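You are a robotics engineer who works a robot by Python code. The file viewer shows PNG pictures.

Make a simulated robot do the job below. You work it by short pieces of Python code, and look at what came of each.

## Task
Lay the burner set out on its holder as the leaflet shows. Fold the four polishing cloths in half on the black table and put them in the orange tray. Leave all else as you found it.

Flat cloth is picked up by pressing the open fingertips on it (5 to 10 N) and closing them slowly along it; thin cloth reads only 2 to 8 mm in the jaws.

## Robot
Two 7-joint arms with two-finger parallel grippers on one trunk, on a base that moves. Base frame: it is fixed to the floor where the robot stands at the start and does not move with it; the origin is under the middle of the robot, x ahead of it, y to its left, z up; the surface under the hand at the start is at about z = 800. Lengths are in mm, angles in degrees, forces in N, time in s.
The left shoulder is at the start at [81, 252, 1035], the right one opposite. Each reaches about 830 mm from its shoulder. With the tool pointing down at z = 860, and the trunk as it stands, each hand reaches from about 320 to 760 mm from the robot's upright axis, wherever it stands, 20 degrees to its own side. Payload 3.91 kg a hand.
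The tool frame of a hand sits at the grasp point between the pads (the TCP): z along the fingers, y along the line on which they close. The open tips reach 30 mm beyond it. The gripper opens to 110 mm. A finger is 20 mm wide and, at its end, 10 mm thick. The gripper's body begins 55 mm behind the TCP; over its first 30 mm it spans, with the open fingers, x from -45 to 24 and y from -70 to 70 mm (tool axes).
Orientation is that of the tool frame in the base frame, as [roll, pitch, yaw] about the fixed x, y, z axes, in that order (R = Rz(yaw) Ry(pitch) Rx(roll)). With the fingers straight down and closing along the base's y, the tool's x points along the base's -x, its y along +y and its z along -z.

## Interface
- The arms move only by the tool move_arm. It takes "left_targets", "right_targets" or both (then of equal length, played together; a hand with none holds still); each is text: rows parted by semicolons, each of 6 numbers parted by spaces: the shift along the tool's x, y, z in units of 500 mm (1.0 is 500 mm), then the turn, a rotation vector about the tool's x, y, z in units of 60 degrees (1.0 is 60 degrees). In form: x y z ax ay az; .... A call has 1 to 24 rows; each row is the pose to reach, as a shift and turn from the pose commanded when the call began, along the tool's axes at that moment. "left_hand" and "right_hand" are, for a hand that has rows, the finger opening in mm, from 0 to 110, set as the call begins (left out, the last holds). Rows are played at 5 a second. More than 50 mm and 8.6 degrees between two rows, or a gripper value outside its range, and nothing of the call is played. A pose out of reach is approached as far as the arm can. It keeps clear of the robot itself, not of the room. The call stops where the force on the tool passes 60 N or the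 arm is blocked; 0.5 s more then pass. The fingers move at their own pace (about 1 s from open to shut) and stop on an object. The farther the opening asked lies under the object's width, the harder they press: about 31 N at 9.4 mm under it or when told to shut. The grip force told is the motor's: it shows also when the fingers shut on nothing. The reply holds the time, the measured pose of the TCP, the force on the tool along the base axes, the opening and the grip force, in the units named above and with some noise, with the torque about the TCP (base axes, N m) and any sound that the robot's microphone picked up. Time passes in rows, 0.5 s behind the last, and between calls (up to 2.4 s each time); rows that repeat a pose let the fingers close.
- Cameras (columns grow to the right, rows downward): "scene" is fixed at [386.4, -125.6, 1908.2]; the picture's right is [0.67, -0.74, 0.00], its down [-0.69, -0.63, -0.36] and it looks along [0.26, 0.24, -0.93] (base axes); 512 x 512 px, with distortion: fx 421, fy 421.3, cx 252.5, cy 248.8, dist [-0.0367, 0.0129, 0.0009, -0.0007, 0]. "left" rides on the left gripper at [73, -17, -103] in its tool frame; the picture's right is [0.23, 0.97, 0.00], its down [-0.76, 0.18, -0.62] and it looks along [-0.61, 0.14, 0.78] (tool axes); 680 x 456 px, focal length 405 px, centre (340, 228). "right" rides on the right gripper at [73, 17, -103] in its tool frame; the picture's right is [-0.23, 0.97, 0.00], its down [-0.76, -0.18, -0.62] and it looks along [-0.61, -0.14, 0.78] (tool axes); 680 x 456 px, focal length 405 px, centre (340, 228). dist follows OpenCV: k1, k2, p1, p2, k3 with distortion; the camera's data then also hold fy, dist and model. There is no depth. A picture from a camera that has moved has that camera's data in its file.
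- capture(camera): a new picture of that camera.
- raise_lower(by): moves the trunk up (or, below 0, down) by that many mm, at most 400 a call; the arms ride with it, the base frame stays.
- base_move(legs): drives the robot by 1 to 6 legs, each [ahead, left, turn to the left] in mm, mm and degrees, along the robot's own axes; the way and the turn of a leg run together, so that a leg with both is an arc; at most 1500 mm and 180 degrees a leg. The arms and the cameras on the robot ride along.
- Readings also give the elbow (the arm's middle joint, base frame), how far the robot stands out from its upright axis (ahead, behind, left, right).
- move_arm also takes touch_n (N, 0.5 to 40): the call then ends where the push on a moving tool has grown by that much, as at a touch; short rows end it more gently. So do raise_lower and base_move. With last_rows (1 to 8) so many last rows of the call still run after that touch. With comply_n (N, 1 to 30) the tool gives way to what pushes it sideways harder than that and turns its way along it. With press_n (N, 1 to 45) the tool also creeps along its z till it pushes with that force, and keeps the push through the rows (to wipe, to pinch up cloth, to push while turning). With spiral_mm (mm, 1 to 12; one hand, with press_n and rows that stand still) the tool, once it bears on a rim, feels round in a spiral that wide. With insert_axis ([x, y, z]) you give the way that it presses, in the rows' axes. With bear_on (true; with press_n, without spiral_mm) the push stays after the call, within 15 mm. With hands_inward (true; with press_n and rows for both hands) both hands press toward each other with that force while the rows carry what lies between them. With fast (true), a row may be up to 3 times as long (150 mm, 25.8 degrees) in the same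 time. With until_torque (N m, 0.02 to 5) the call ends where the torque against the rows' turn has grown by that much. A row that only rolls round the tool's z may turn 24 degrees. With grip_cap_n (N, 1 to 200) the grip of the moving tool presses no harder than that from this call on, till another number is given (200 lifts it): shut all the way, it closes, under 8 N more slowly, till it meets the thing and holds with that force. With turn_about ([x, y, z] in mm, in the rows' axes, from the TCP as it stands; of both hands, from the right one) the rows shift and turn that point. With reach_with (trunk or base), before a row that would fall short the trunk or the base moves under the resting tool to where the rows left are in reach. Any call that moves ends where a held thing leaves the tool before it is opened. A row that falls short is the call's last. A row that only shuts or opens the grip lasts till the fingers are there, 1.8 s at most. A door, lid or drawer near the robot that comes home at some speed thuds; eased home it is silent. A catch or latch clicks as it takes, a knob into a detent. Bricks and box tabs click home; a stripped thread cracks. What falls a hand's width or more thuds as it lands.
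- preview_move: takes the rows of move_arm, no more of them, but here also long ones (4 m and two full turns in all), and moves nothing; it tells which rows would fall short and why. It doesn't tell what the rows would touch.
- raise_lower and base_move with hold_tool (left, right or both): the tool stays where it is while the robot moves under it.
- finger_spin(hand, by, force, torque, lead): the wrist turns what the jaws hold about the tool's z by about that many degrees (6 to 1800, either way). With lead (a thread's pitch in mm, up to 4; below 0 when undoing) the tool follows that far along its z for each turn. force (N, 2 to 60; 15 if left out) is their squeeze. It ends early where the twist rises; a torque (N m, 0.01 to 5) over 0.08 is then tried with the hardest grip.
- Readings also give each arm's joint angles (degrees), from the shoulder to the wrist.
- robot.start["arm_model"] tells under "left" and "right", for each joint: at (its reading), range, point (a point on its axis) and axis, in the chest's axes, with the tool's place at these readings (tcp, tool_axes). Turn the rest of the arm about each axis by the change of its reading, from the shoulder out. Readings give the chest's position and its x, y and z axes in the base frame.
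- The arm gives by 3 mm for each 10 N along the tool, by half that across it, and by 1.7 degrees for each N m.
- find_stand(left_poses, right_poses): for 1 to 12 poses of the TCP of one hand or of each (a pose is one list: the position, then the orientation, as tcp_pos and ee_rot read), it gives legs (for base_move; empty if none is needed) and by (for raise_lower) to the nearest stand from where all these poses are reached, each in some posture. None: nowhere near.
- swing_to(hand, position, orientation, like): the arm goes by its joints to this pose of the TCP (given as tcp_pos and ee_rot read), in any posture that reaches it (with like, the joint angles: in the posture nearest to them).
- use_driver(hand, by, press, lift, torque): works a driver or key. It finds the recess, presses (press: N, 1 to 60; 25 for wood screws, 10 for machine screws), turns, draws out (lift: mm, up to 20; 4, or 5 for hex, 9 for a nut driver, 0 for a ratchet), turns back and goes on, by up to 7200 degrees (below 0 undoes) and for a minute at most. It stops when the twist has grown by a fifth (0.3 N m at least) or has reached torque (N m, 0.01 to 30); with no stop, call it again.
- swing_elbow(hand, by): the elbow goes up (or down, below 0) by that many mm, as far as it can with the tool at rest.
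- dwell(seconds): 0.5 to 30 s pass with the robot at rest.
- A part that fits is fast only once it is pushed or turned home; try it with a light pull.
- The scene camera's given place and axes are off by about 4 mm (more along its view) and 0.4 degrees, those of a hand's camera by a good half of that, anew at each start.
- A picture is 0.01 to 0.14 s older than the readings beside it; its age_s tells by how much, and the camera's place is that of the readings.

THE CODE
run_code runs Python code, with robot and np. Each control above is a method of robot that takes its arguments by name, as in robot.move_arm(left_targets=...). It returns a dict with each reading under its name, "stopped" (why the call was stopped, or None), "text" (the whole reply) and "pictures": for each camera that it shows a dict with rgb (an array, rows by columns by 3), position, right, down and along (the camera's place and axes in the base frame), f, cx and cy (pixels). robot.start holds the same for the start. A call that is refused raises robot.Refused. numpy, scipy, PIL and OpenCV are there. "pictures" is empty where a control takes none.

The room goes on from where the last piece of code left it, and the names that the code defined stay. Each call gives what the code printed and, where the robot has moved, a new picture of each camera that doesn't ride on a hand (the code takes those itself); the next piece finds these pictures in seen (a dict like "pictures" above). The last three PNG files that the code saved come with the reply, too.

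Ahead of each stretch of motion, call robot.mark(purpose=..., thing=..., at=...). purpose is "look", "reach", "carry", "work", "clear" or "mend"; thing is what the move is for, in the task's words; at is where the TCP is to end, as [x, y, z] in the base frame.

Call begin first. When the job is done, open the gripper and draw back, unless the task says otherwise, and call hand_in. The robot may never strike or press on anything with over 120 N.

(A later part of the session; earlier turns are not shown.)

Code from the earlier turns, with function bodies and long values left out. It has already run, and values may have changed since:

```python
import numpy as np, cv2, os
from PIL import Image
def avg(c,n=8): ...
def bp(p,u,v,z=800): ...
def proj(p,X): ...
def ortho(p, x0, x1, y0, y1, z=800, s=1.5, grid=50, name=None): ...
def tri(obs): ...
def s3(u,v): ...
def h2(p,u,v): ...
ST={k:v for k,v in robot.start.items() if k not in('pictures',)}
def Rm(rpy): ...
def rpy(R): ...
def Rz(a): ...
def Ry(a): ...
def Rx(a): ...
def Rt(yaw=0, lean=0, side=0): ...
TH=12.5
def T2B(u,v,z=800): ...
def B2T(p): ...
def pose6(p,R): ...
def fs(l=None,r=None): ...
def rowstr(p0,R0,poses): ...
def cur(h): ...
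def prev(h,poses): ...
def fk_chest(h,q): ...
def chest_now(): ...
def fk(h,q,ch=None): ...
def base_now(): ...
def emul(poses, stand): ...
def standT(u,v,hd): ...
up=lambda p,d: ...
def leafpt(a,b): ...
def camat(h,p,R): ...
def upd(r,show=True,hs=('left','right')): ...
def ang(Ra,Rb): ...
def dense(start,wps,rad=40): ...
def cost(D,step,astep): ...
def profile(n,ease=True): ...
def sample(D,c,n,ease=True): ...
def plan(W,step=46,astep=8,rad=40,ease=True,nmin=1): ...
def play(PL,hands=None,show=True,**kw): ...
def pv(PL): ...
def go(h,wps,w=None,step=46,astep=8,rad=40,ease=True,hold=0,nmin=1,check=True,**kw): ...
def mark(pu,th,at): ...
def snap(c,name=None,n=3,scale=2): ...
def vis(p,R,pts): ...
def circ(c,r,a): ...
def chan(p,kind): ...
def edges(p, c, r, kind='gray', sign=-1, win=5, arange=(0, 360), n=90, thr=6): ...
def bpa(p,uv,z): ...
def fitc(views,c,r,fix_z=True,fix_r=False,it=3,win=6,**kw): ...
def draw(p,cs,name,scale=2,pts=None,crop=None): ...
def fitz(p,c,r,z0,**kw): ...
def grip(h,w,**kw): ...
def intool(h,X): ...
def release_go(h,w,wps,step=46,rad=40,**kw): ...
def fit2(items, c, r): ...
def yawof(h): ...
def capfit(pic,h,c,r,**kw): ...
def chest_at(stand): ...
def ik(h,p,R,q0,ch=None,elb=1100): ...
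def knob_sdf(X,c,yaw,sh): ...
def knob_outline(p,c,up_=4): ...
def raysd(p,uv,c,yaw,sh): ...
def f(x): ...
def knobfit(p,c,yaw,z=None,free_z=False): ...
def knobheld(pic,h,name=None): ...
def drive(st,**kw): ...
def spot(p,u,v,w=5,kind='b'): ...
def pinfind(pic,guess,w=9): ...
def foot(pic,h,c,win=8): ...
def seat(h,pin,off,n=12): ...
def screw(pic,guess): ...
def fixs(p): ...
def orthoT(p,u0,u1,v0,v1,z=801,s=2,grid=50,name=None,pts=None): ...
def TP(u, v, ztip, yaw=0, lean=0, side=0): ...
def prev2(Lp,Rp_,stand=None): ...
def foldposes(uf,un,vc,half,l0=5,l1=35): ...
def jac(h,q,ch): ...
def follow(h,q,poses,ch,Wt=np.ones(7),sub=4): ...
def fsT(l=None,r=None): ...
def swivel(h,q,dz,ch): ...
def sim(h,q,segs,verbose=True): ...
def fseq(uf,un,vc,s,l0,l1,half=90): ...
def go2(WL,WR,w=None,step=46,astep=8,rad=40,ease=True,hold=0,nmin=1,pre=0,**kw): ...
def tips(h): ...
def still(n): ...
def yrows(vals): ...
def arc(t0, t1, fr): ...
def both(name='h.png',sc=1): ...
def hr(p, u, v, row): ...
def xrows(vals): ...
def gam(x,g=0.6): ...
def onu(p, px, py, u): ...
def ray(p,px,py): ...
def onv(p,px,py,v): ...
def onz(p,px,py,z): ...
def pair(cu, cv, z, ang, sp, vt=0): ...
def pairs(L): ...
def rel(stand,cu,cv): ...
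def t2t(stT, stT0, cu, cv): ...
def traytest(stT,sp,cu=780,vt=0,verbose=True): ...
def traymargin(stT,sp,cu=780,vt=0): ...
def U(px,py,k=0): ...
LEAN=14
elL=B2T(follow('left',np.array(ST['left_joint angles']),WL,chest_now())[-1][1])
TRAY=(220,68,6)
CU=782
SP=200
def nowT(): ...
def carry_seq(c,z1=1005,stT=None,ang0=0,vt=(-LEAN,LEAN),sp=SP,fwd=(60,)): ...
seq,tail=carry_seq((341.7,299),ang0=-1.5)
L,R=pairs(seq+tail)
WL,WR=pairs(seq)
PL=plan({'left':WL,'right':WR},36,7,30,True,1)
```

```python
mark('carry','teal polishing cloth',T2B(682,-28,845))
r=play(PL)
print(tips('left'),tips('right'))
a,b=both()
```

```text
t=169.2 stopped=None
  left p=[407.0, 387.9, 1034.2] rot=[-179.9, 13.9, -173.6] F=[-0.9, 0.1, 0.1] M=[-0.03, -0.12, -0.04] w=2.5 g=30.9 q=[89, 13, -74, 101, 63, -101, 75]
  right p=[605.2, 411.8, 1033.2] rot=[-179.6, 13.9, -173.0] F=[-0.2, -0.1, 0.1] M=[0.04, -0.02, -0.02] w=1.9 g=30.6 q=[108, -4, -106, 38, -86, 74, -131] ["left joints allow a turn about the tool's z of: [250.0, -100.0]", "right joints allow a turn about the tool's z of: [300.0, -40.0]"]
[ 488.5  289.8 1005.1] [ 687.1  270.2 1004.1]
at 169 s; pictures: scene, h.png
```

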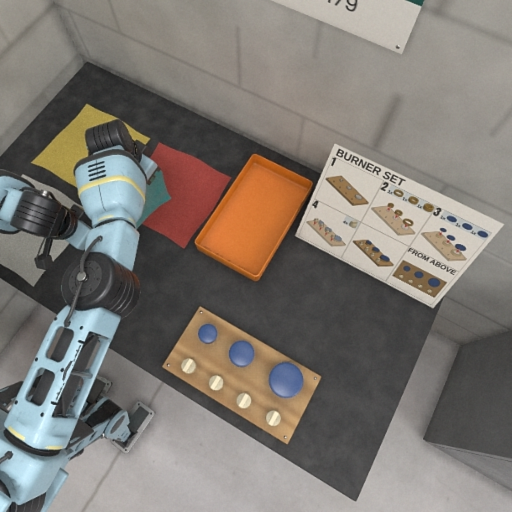

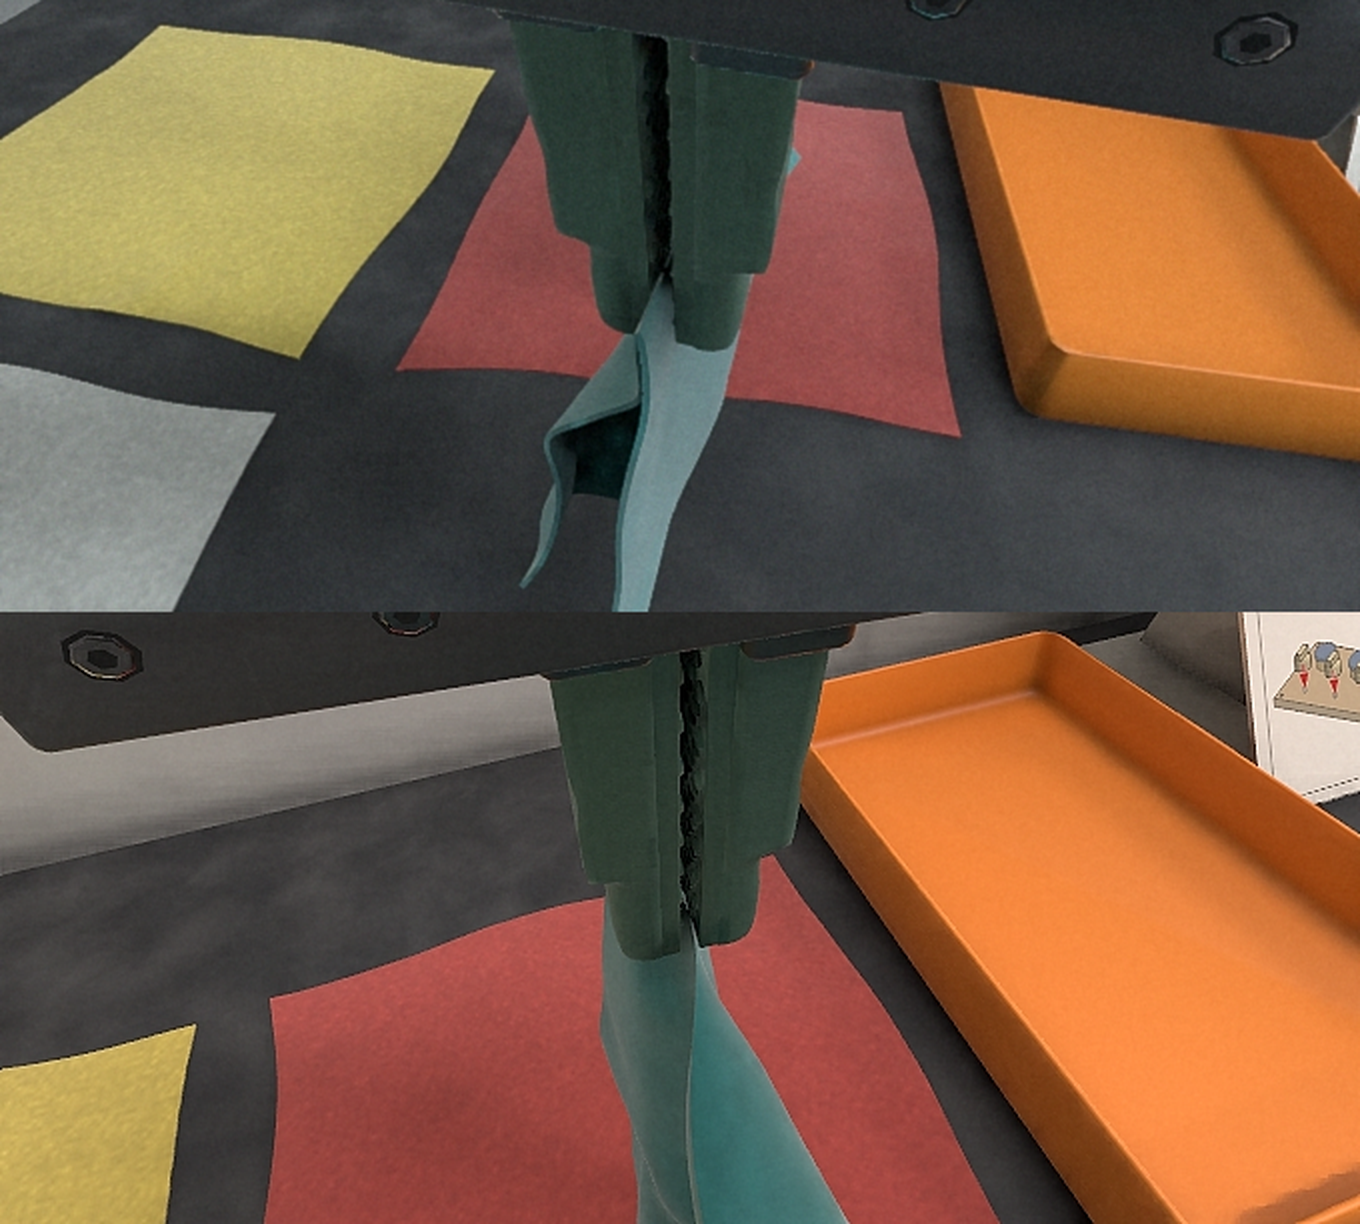

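```python
r=drive(standT(*TRAY))
print(tips('left'),tips('right'),nowT())
a,b=both()
s=snap('scene',None,n=3); orthoT(s,580,1000,-120,240,z=850,s=2,name='s.png')
```

```text
t=173.1 stopped=None
  left p=[634.4, 255.5, 1034.0] rot=[-179.9, 13.9, -167.6] F=[-0.6, -0.3, 0.1] M=[0.03, -0.07, -0.02] w=2.5 g=30.4 q=[89, 13, -74, 101, 63, -101, 75]
  right p=[829.5, 299.7, 1032.6] rot=[-179.8, 13.7, -167.3] F=[-0.2, -0.4, -0.2] M=[0.04, -0.03, -0.02] w=1.9 g=31.3 q=[108, -4, -106, 38, -86, 74, -131] 
base [204.8 113.8  18.6] [224.6  66.8   0. ] chest [213.1, 116.4, 1235.6] out [680.0, 280.0, 360.0, 310.0]
[ 681.9  112.1 1004.9] [ 881.8  113.  1003.5] (np.float64(224.6), np.float64(66.8), np.float64(6.100000000000001))
at 174 s; pictures: scene, h.png, s.png
```

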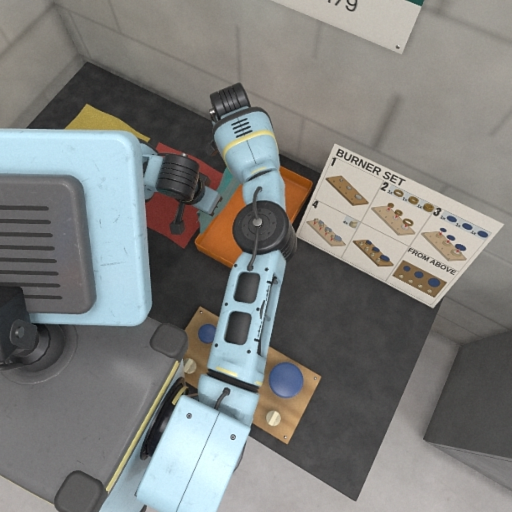

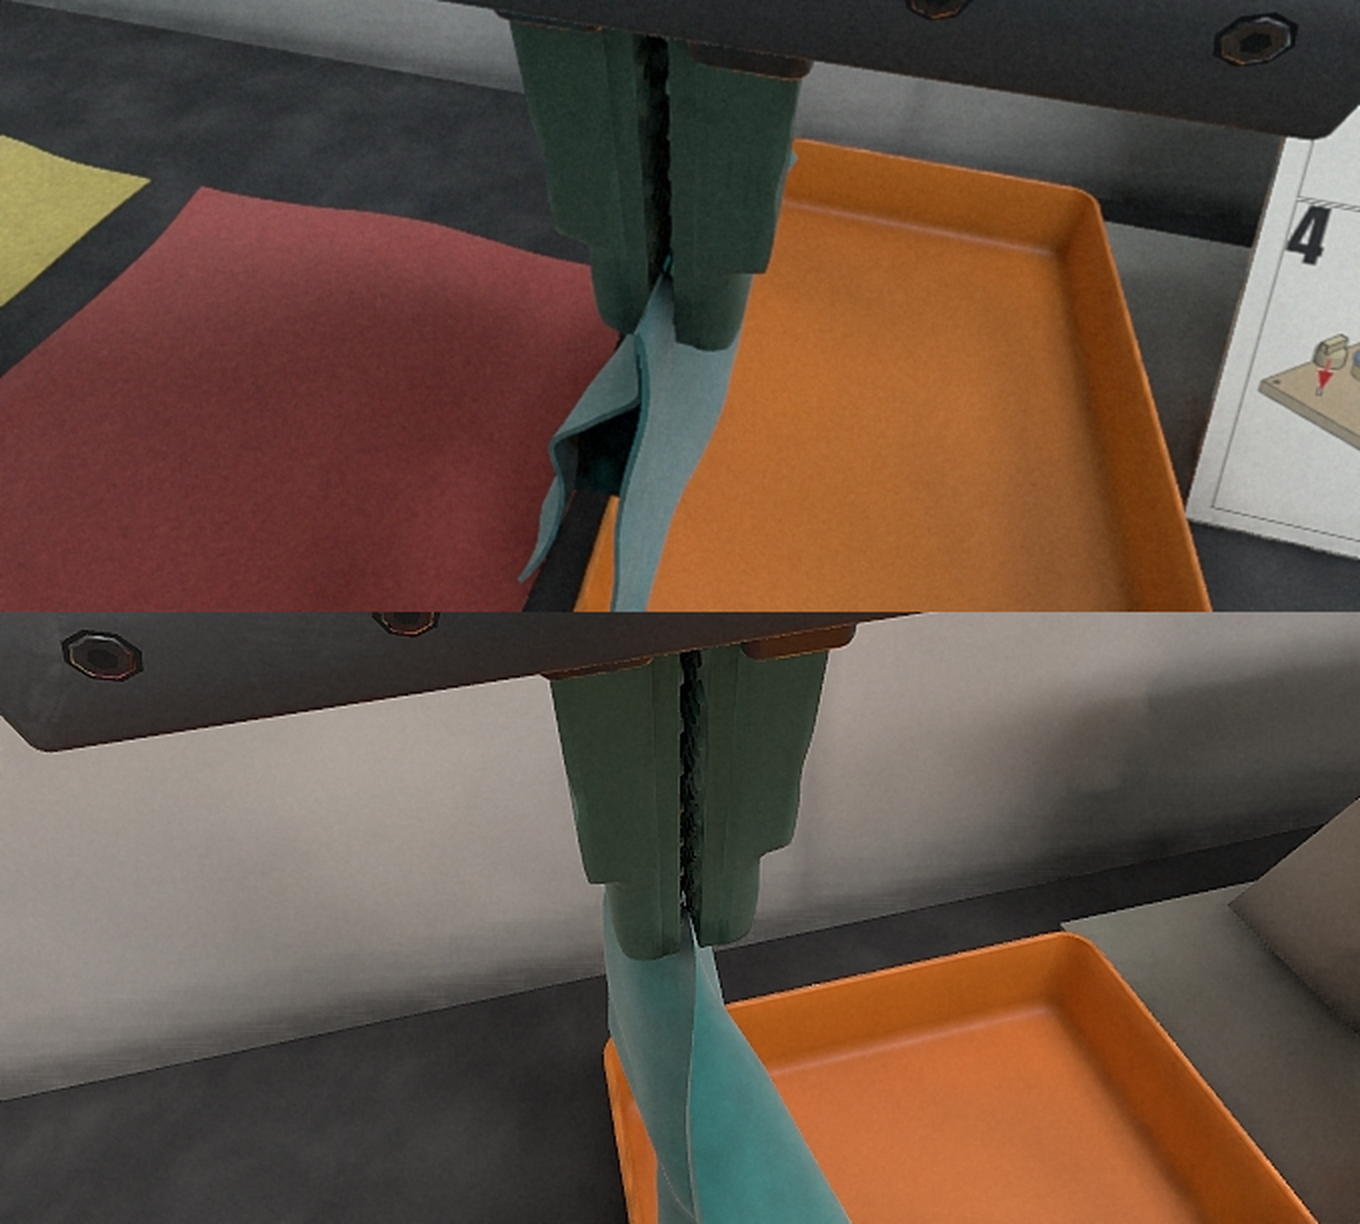

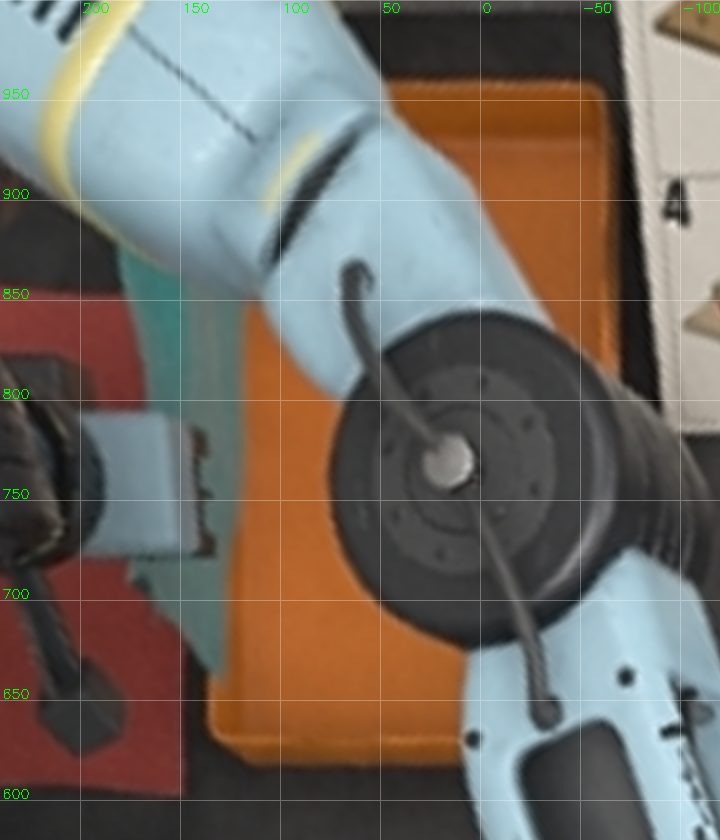

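```python
s=snap('scene',None,n=4)
Image.fromarray(s['rgb'][130:250,280:360]).resize((640,960),Image.BICUBIC).save('s.png')
def sray(p,px,py):
    p=fixs(p); K=np.array([[p['f'],0,p['cx']],[0,p.get('fy',p['f']),p['cy']],[0,0,1]])
    x,y=cv2.undistortPoints(np.array([[[px,py]]],float),K,np.array(p['dist'],float))[0,0]
    d=np.array(p['along'])+x*np.array(p['right'])+y*np.array(p['down'])
    return Rz(-TH)@np.array(p['position']),Rz(-TH)@d
o1,d1=ray(a,*U(1187,520)); _,d2=ray(a,*U(1284,140)); n=np.cross(d1,d2)
print('bottom corner',onz(a,*U(1187,520),800))
for px in ((296,236),(315,190),(334,144)):
    o,d=sray(s,*px); t=(o1-o)@n/(d@n); print(px,(o+t*d).round(1))
print('tray rim by left cam',[onz(a,*U(*p),850)[:2].tolist() for p in ((800,139),(1075,186),(1100,210),(1160,430),(1210,605),(612,497),(578,608))])
print('tray rim by right cam',[onz(b,*U(*p,1),850)[:2].tolist() for p in ((605,1045),(625,1215),(740,1000),(1060,933),(1095,945),(1310,1215))])
print('floor edge by left cam',[onz(a,*U(*p),803)[:2].tolist() for p in ((790,205),(1050,250),(1070,280),(1130,600))])
```

```text
bottom corner [798.  -92.3 800. ]
(296, 236) [802.8 -92.7 806.5]
(315, 190) [883.5 -90.7 945.8]
(334, 144) [ 951.6  -89.1 1063.1]
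tray rim by left cam [[948.4, 92.7], [949.8, -54.1], [932.8, -63.8], [800.0, -62.1], [733.9, -62.0], [721.1, 134.7], [683.9, 134.7]]
tray rim by right cam [[956.6, 130.4], [895.5, 133.2], [963.1, 76.5], [961.4, -58.9], [952.4, -68.6], [846.3, -67.6]]
floor edge by left cam [[946.6, 91.4], [950.0, -56.7], [928.2, -64.2], [755.7, -59.8]]
at 175 s; pictures: s.png
```

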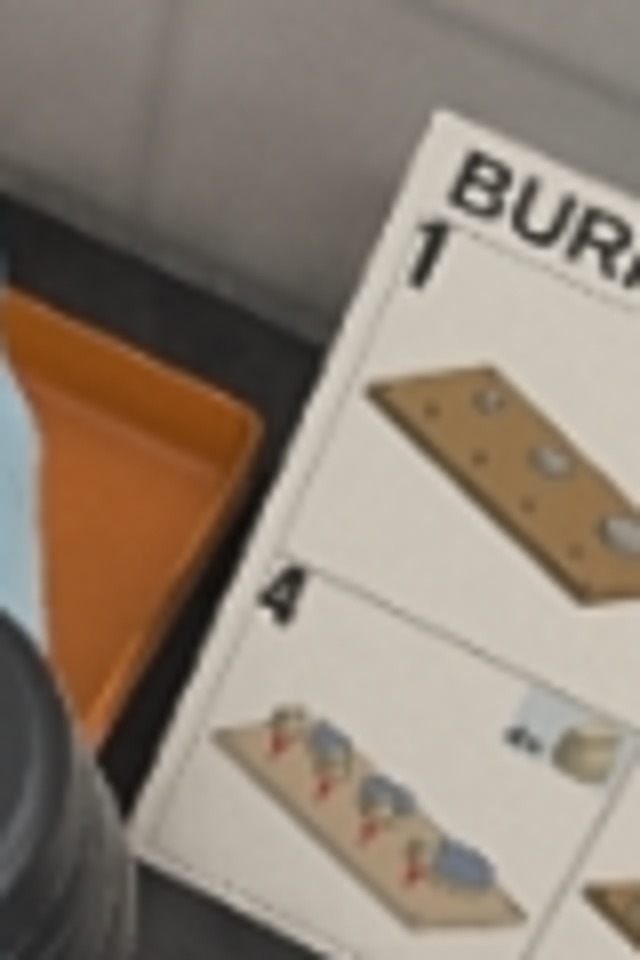

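```python
print([onz(a,*U(520,582),z).tolist() for z in (895,910)],[onz(a,*U(618,608),z).tolist() for z in (895,910)])
path=[(114,945),(100,912),(8,820),(0,812.5)]
WL=[TP(CU-100,v,z,0,LEAN) for v,z in path]; WR=[TP(CU+101,v,z,0,LEAN) for v,z in path]
r=go2(WL,WR,step=24,rad=25)
print(tips('left'),tips('right'))
a,b=both()
```

```text
[[668.5, 144.6, 895.0], [662.4, 141.3, 910.0]] [[668.5, 118.1, 895.0], [662.4, 116.5, 910.0]]
t=177.9 stopped=None
  left p=[658.3, 145.7, 842.0] rot=[-179.8, 14.0, -167.6] F=[-0.5, -0.3, 0.0] M=[0.04, -0.05, -0.02] w=2.5 g=30.9 q=[73, -6, -87, 72, 45, -82, 74]
  right p=[855.1, 189.5, 842.4] rot=[-179.9, 14.1, -167.3] F=[-0.1, -0.3, 0.2] M=[0.05, -0.01, -0.02] w=1.9 g=31.0 q=[92, 9, -111, 45, -94, 56, -132] ["left joints allow a turn about the tool's z of: [260.0, -120.0]", "right joints allow a turn about the tool's z of: [300.0, -40.0]"]
[ 6.815e+02 -4.000e-01  8.129e+02] [ 8.832e+02 -1.000e-01  8.133e+02]
at 178 s; pictures: scene, h.png
```

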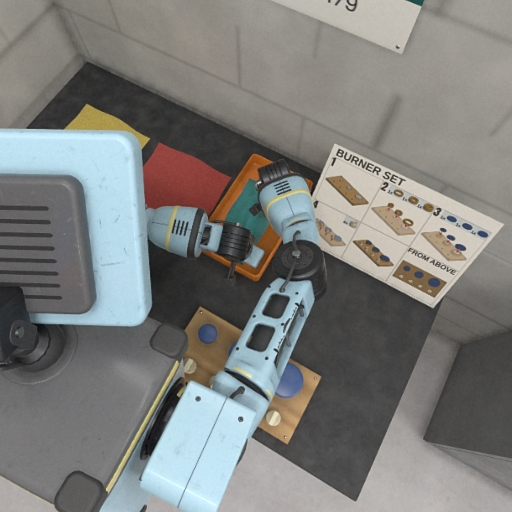

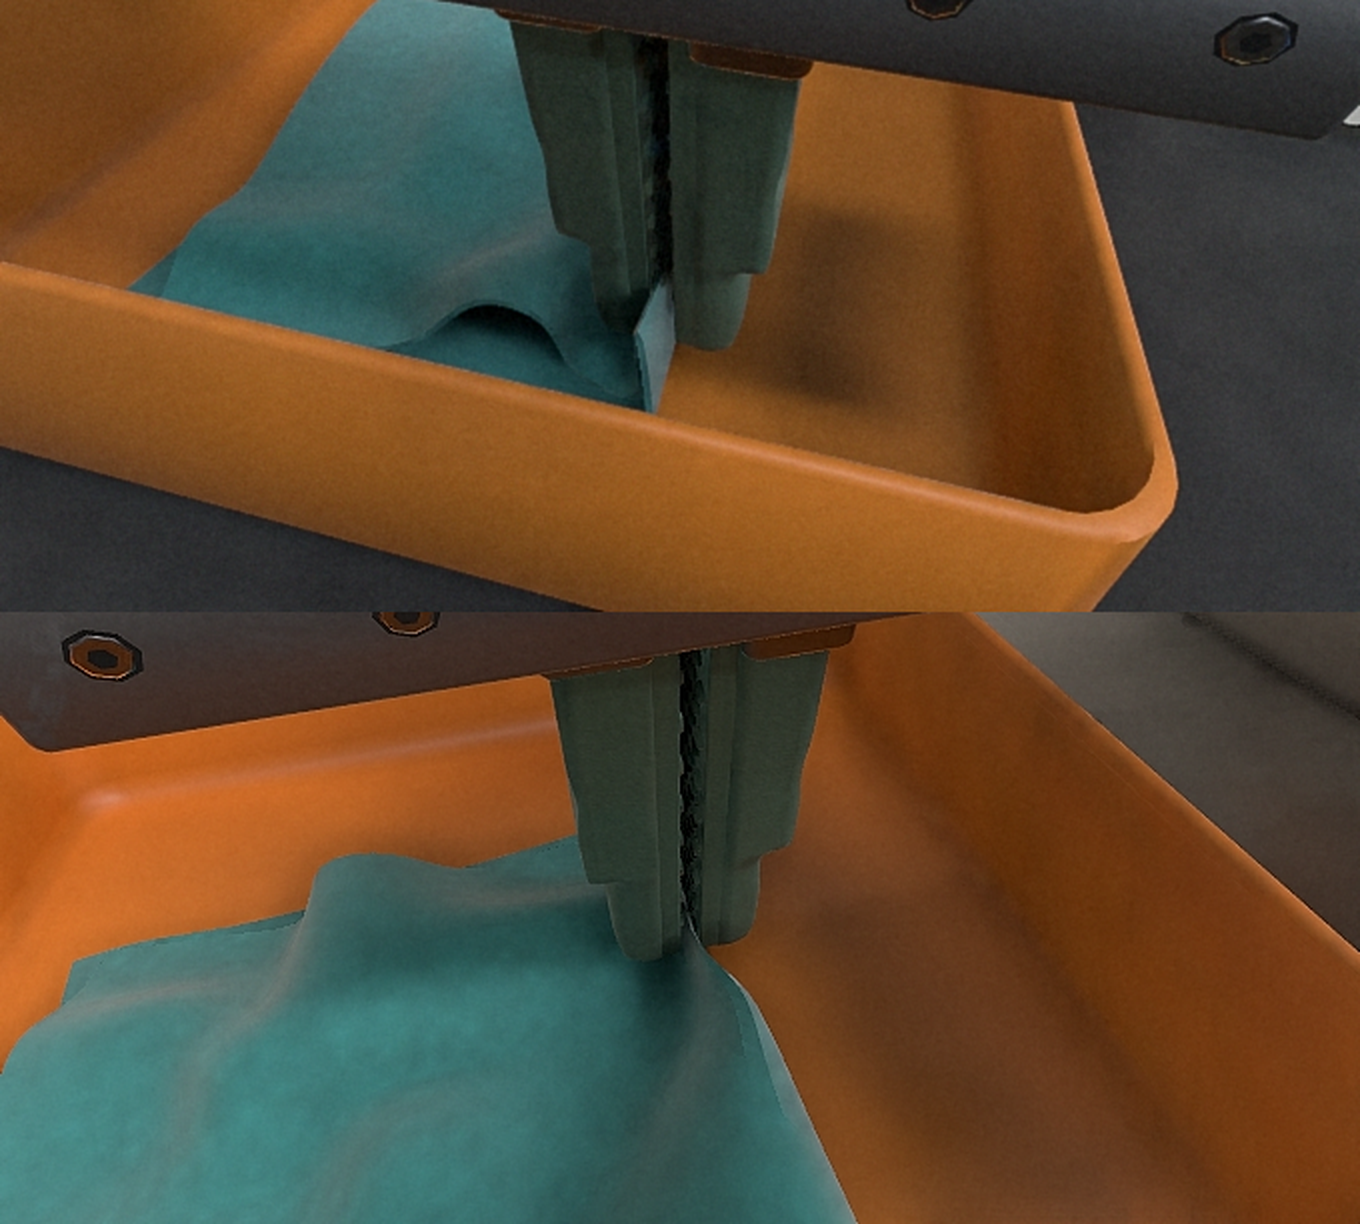

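```python
def redtest(stT,lean,sp=204,cu=743,vv=(296,322,300,200)):
    now=nowT(); a=now[2]-stT[2]; vt=(-lean,lean)
    seq=[(CU,20,900,90,SP,(-LEAN,LEAN))]
    for v,z in ((vv[0],900),(vv[0],801),(vv[1],950),(vv[2],912),(vv[3],809)): seq.append((*t2t(stT,now,cu,v),z,90+a,sp,vt))
    seq.append((*t2t(stT,now,cu,vv[3]),809,90+a,sp,(-LEAN,LEAN)))
    L,R=pairs(seq); t=prev2(L,R)
    ql=np.array([x[0] for x in follow('left',np.array(ST['left_joint angles']),L,chest_now())])
    qr=np.array([x[0] for x in follow('right',np.array(ST['right_joint angles']),R,chest_now())])
    print(stT,lean,'L q2min %d q4min %d q6min %d | R q4min %d q7min %d'%(ql[:,1].min(),ql[:,3].min(),ql[:,5].min(),qr[:,3].min(),qr[:,6].min()),t[:130])
for st in ((225,250,6),(225,275,6),(225,295,6)):
    for lean in (0,5): redtest(st,lean)
```

```text
(225, 250, 6) 0 L q2min -4 q4min 72 q6min -103 | R q4min -37 q7min -178 right hand would fall short: row 2, 3, 4, 5 (row 2: the arm is stretched; short by 8.0 mm and 1.0 degrees; another posture of the 
(225, 250, 6) 5 L q2min -3 q4min 76 q6min -101 | R q4min -37 q7min -179 right hand would fall short: row 3, 4 (row 3: the arm is stretched; short by 38.0 mm and 0.0 degrees; another posture of the arm r
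(225, 275, 6) 0 L q2min -8 q4min 67 q6min -103 | R q4min 19 q7min -142 right hand would fall short: row 3, 4 (row 3: the arm is stretched; short by 62.0 mm and 0.0 degrees; another posture of the arm r
(225, 275, 6) 5 L q2min -7 q4min 72 q6min -102 | R q4min -40 q7min -183 every row is in reach
(225, 295, 6) 0 L q2min -12 q4min 62 q6min -103 | R q4min 23 q7min -143 right hand would fall short: row 3 (row 3: the arm is stretched; short by 31.0 mm and 0.0 degrees; another posture of the arm reac
(225, 295, 6) 5 L q2min -11 q4min 67 q6min -102 | R q4min 26 q7min -139 every row is in reach
at 178 s; pictures: scene
```

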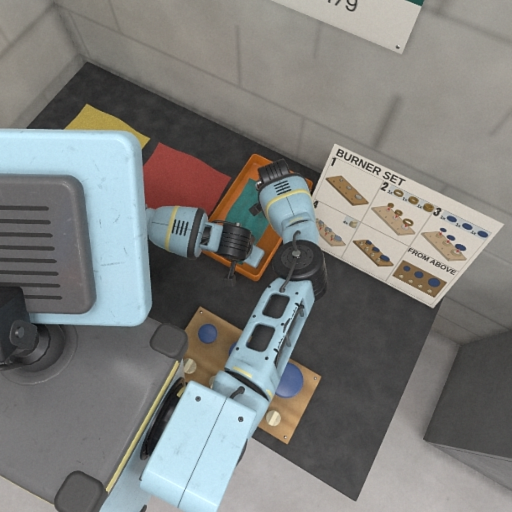

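```python
RED=(228,298,6); now=nowT()
def tp2(stT,u,v,z,yaw=0,lean=0,side=0):
    now=nowT(); uu,vv=t2t(stT,now,u,v); return TP(uu,vv,z,yaw+now[2]-stT[2],lean,side)
WL=[TP(CU-100,-20,813,0,LEAN,-8),TP(CU-102,-14,868,0,LEAN-2,-6),tp2(RED,641,296,900,0,6)]
WR=[TP(CU+101,-19,813,0,LEAN,-8),TP(CU+96,-10,868,0,LEAN-2,-6),tp2(RED,845,296,900,0,6)]
PL={}
for h,W,du in (('left',WL,-100),('right',WR,101)):
    first=[cur(h),TP(CU+du,-4,812.5,0,LEAN,-2),TP(CU+du,-12,812.5,0,LEAN,-5),W[0]]
    D=dense(W[0],W[1:],20); c=cost(D,40,8); PL[h]=first+sample(D,c,5,True)
# leaflet clearance of the right hand's body corners
def leaf_clear(poses):
    m=1e9
    for p,R in poses:
        for x in (-45,24):
            for y in (-70,70):
                for z in (-55,-85,-130):
                    q=B2T(p+R@[x,y,z]); dplane=((800+(q[2]-800)*152/263)-q[0])*0.866
                    m=min(m,max(dplane,q[1]+90))
    return m
print(leaf_clear(PL['right']),pv(PL))
assert leaf_clear(PL['right'])>10 and 'every row' in pv(PL)
mark('clear','teal polishing cloth',WL[-1][0])
r=play(PL,{'left':18,'right':18})
print(tips('left'),tips('right'))
a,b=both()
```

```text
13.5 every row is in reach
t=185.0 stopped=None
  left p=[605.0, 201.8, 929.4] rot=[-180.0, 5.9, -167.4] F=[-0.1, -0.2, 0.0] M=[0.02, -0.01, 0.0] w=18.3 g=0.0 q=[79, 6, -80, 94, 59, -97, 78]
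  right p=[804.1, 247.0, 929.4] rot=[180.0, 5.8, -167.8] F=[0.0, -0.3, 0.0] M=[0.04, 0.0, 0.0] w=18.0 g=0.0 q=[100, 5, -107, 50, -87, 71, -127] ["left joints allow a turn about the tool's z of: [260.0, -110.0]", "right joints allow a turn about the tool's z of: [300.0, -40.0]"]
[637.4  66.1 899.6] [841.5  67.1 899.6]
at 185 s; pictures: scene, h.png
```

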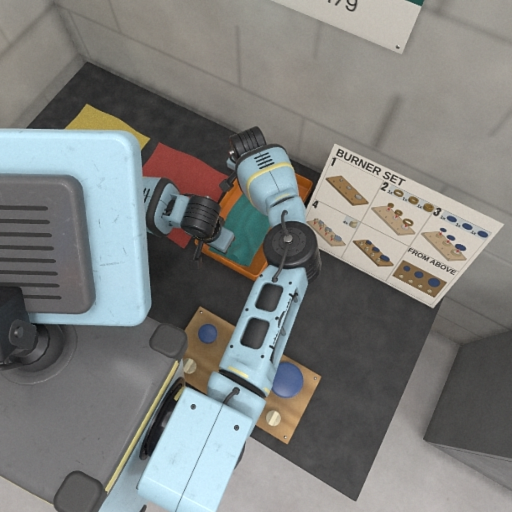

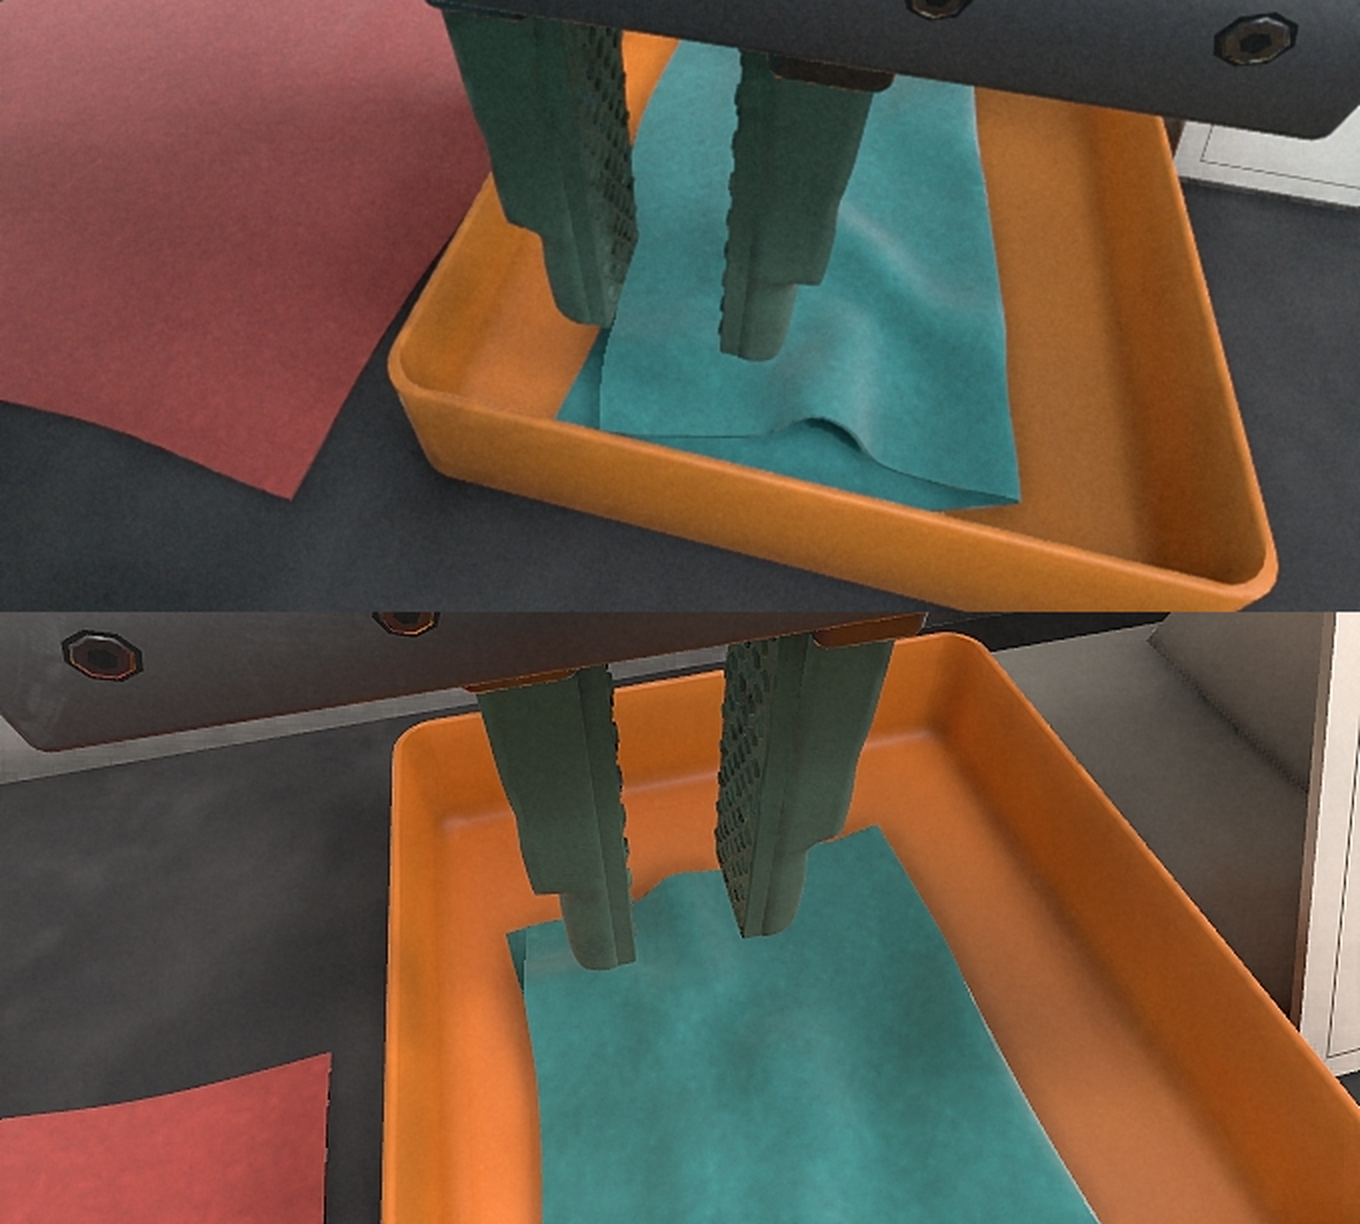

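```python
print('near: top corner',onz(a,*U(600,428),807),'bottom edge',onz(a,*U(557,415),804),'crease',onz(a,*U(1020,500),808))
print('far: bottom corner',onz(b,*U(507,933,1),804),'top',onz(b,*U(525,930,1),807),'crease',onz(b,*U(877,826,1),808))
mark('reach','red polishing cloth',T2B(641,296,831))
r=drive(standT(*RED))
print(tips('left'),tips('right'),nowT())
a,b=both()
oa=orthoT(a,580,900,140,460,z=801,s=2,grid=50); ob=orthoT(b,580,900,140,460,z=801,s=2,grid=50)
Image.fromarray(np.hstack([oa,ob])).save('o.png')
```

```text
near: top corner [647.9  88.3 807. ] bottom edge [650.1 102.  804. ] crease [654.9 -25.4 808. ]
far: bottom corner [906.6 107.9 804. ] top [904.2 102.  807. ] crease [915.9 -20.7 808. ]
t=187.8 stopped=None
  left p=[557.0, 428.3, 929.3] rot=[179.9, 5.9, -167.4] F=[-0.1, 0.1, 0.1] M=[-0.03, -0.01, 0.0] w=18.3 g=0.3 q=[79, 6, -80, 94, 59, -97, 78]
  right p=[756.7, 472.6, 929.5] rot=[-180.0, 5.9, -167.8] F=[-0.1, 0.1, 0.0] M=[-0.01, -0.02, 0.0] w=18.0 g=0.1 q=[100, 5, -107, 50, -87, 70, -127] 
base [156.  342.2  18.6] [226.4 300.3   0. ] chest [164.2, 343.2, 1235.9] out [650.0, 280.0, 320.0, 330.0]
[639.6 297.6 899.5] [844.1 297.6 899.7] (np.float64(226.4), np.float64(300.3), np.float64(6.100000000000001))
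at 188 s; pictures: scene, h.png, o.png
```

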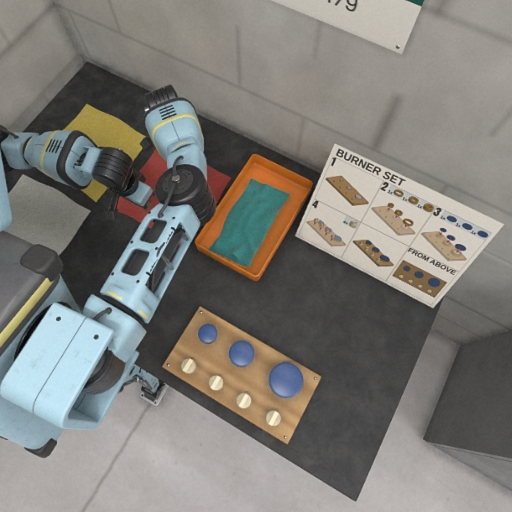

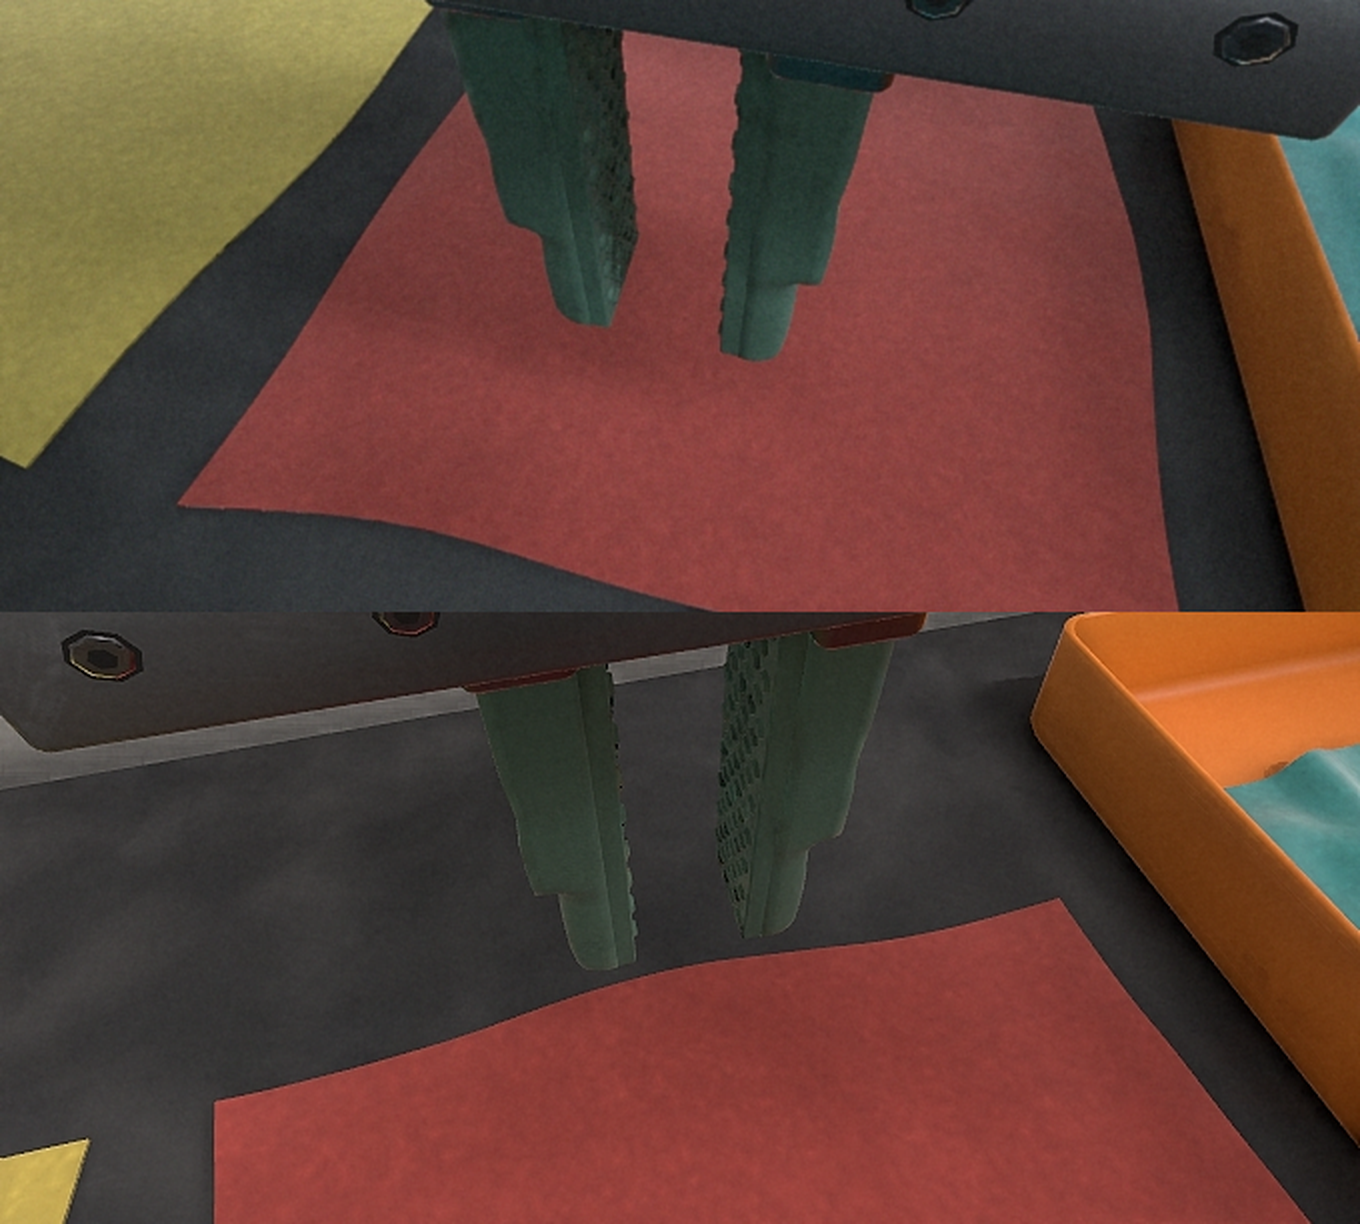

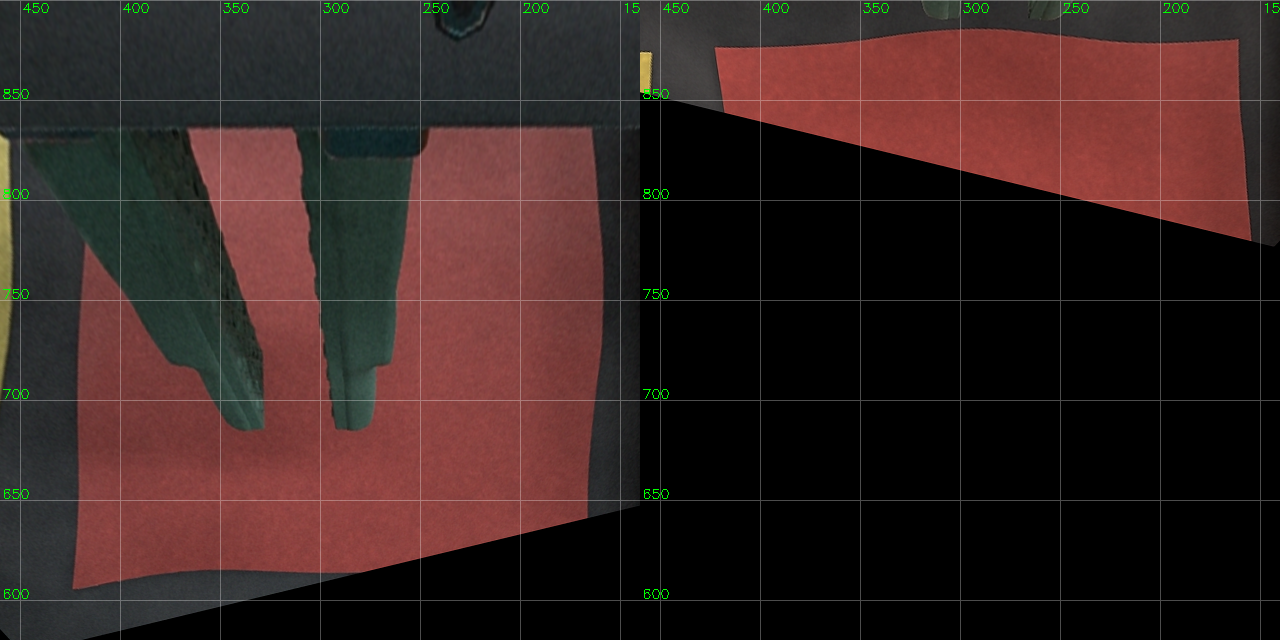

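```python
WL=[TP(646,294,825,0,6),TP(647,294,803.5,0,6)]; WR=[TP(847,291,825,0,6),TP(848,291,804,0,6)]
print(prev2(*pairs([(747.5,292,803,90,201,(-6,6)),(740,318,950,90,201,(-6,6)),(735,300,912,90,201,(-6,6)),(735,200,809,90,201,(-6,6))])))
r=go2(WL,WR,w=34,step=36,rad=15)
r=upd(robot.move_arm(left_targets=still(3),right_targets=still(3),press_n=7))
print(tips('left'),tips('right'))
a,b=both()
```

```text
every row is in reach
t=189.0 stopped=None
  left p=[564.6, 427.2, 833.5] rot=[179.9, 5.9, -167.4] F=[-0.6, 0.0, -0.2] M=[0.0, -0.08, 0.0] w=34.4 g=0.0 q=[71, 4, -85, 83, 51, -86, 73]
  right p=[761.3, 467.9, 834.3] rot=[180.0, 6.0, -167.6] F=[-0.1, 0.4, 2.5] M=[-0.03, 0.01, 0.0] w=33.8 g=0.1 q=[89, -1, -108, 34, -88, 64, -136] ["left joints allow a turn about the tool's z of: [250.0, -130.0]", "right joints allow a turn about the tool's z of: [310.0, -30.0]"]
t=189.7 stopped=None
  left p=[564.8, 427.2, 831.2] rot=[-180.0, 5.9, -167.4] F=[-3.2, 0.8, 10.0] M=[0.0, 0.1, 0.01] w=34.4 g=0.1 q=[71, 4, -85, 83, 51, -86, 72]
  right p=[761.3, 468.0, 834.3] rot=[-179.9, 6.1, -167.7] F=[0.0, 0.3, 6.2] M=[-0.04, -0.02, 0.01] w=33.8 g=0.1 q=[89, -2, -108, 33, -88, 64, -136] ["left joints allow a turn about the tool's z of: [250.0, -130.0]", "right joints allow a turn about the tool's z of: [310.0, -30.0]"]
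[647.  294.8 801.4] [847.7 292.1 804.5]
at 190 s; pictures: scene, h.png
```

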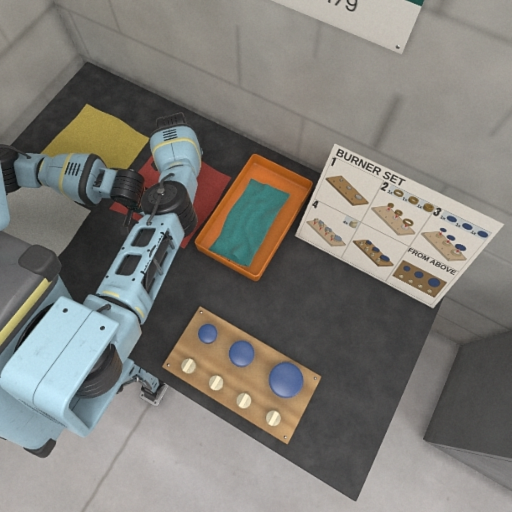

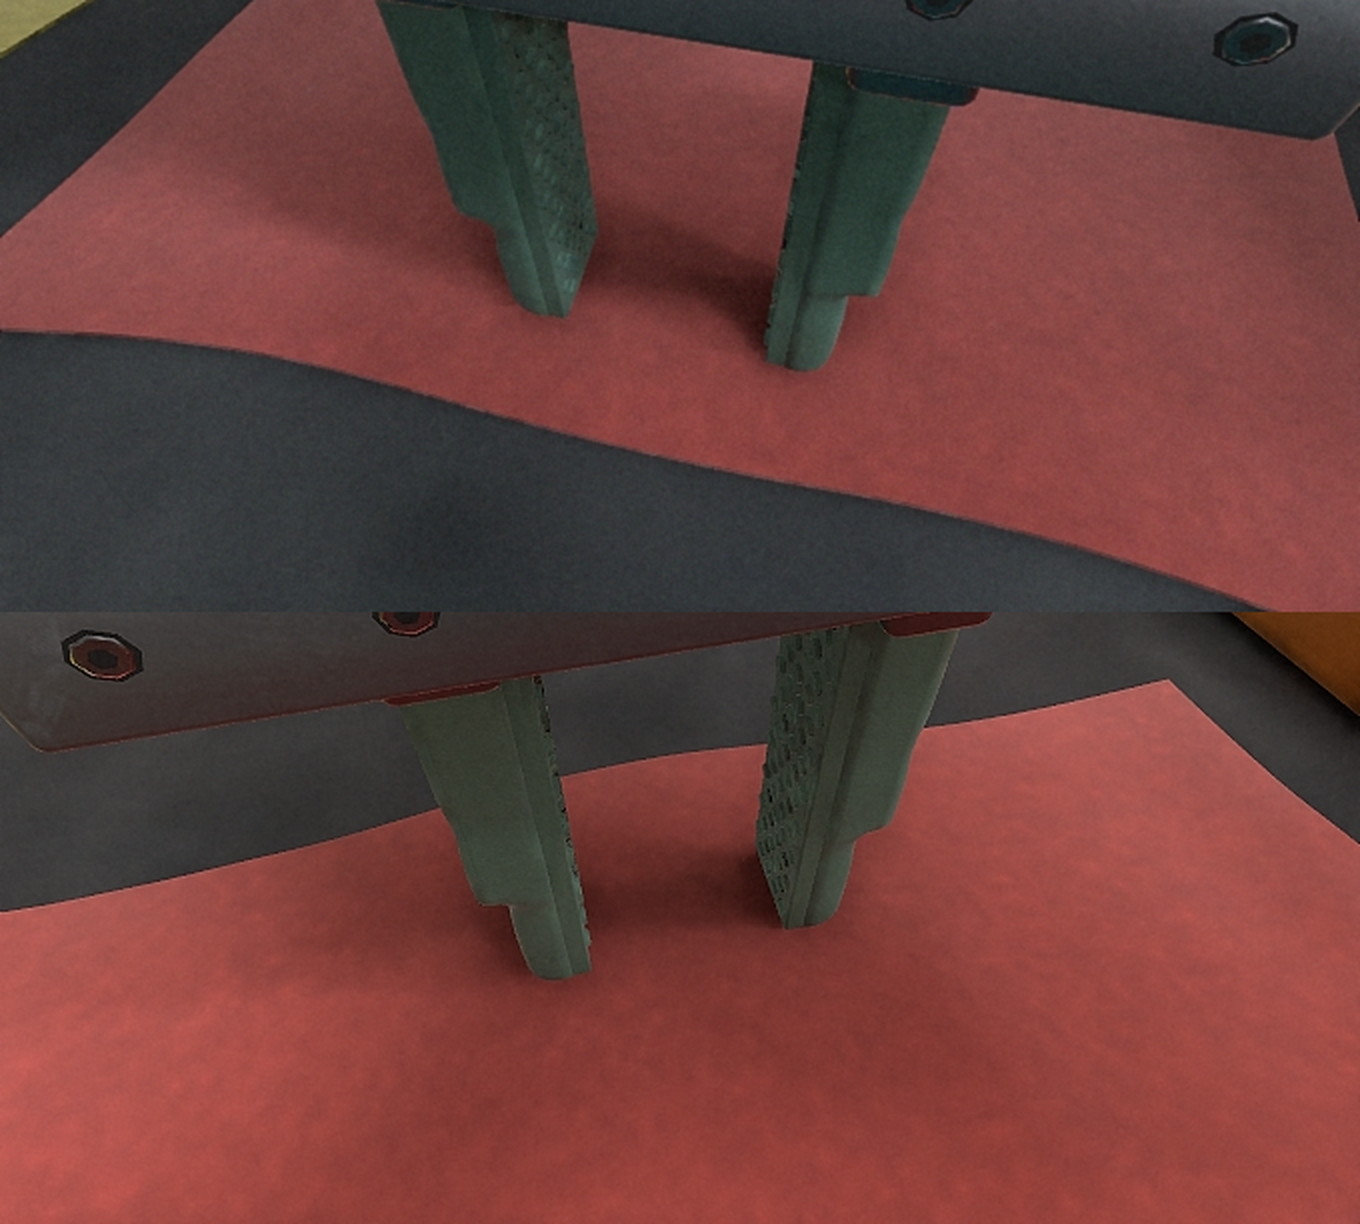

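```python
mark('work','red polishing cloth',cur('left')[0])
r=upd(robot.move_arm(left_targets=still(3),right_targets=still(3),left_hand=0.,right_hand=0.,press_n=7,grip_cap_n=30))
print(tips('left'),tips('right'))
a,b=both()
```

```text
t=193.0 stopped=None
  left p=[565.1, 426.4, 831.3] rot=[-179.8, 6.3, -167.6] F=[1.0, -0.6, 4.8] M=[0.03, -0.07, 0.0] w=2.2 g=30.5 q=[71, 4, -85, 83, 51, -86, 72]
  right p=[761.9, 468.3, 834.4] rot=[179.8, 6.2, -167.4] F=[-0.9, -0.1, 9.4] M=[0.01, -0.11, 0.0] w=1.9 g=30.8 q=[89, -1, -108, 33, -88, 63, -136] ["left joints allow a turn about the tool's z of: [250.0, -130.0]", "right joints allow a turn about the tool's z of: [310.0, -30.0]"]
[647.3 293.9 801.5] [848.4 292.4 804.6]
at 193 s; pictures: scene, h.png
```

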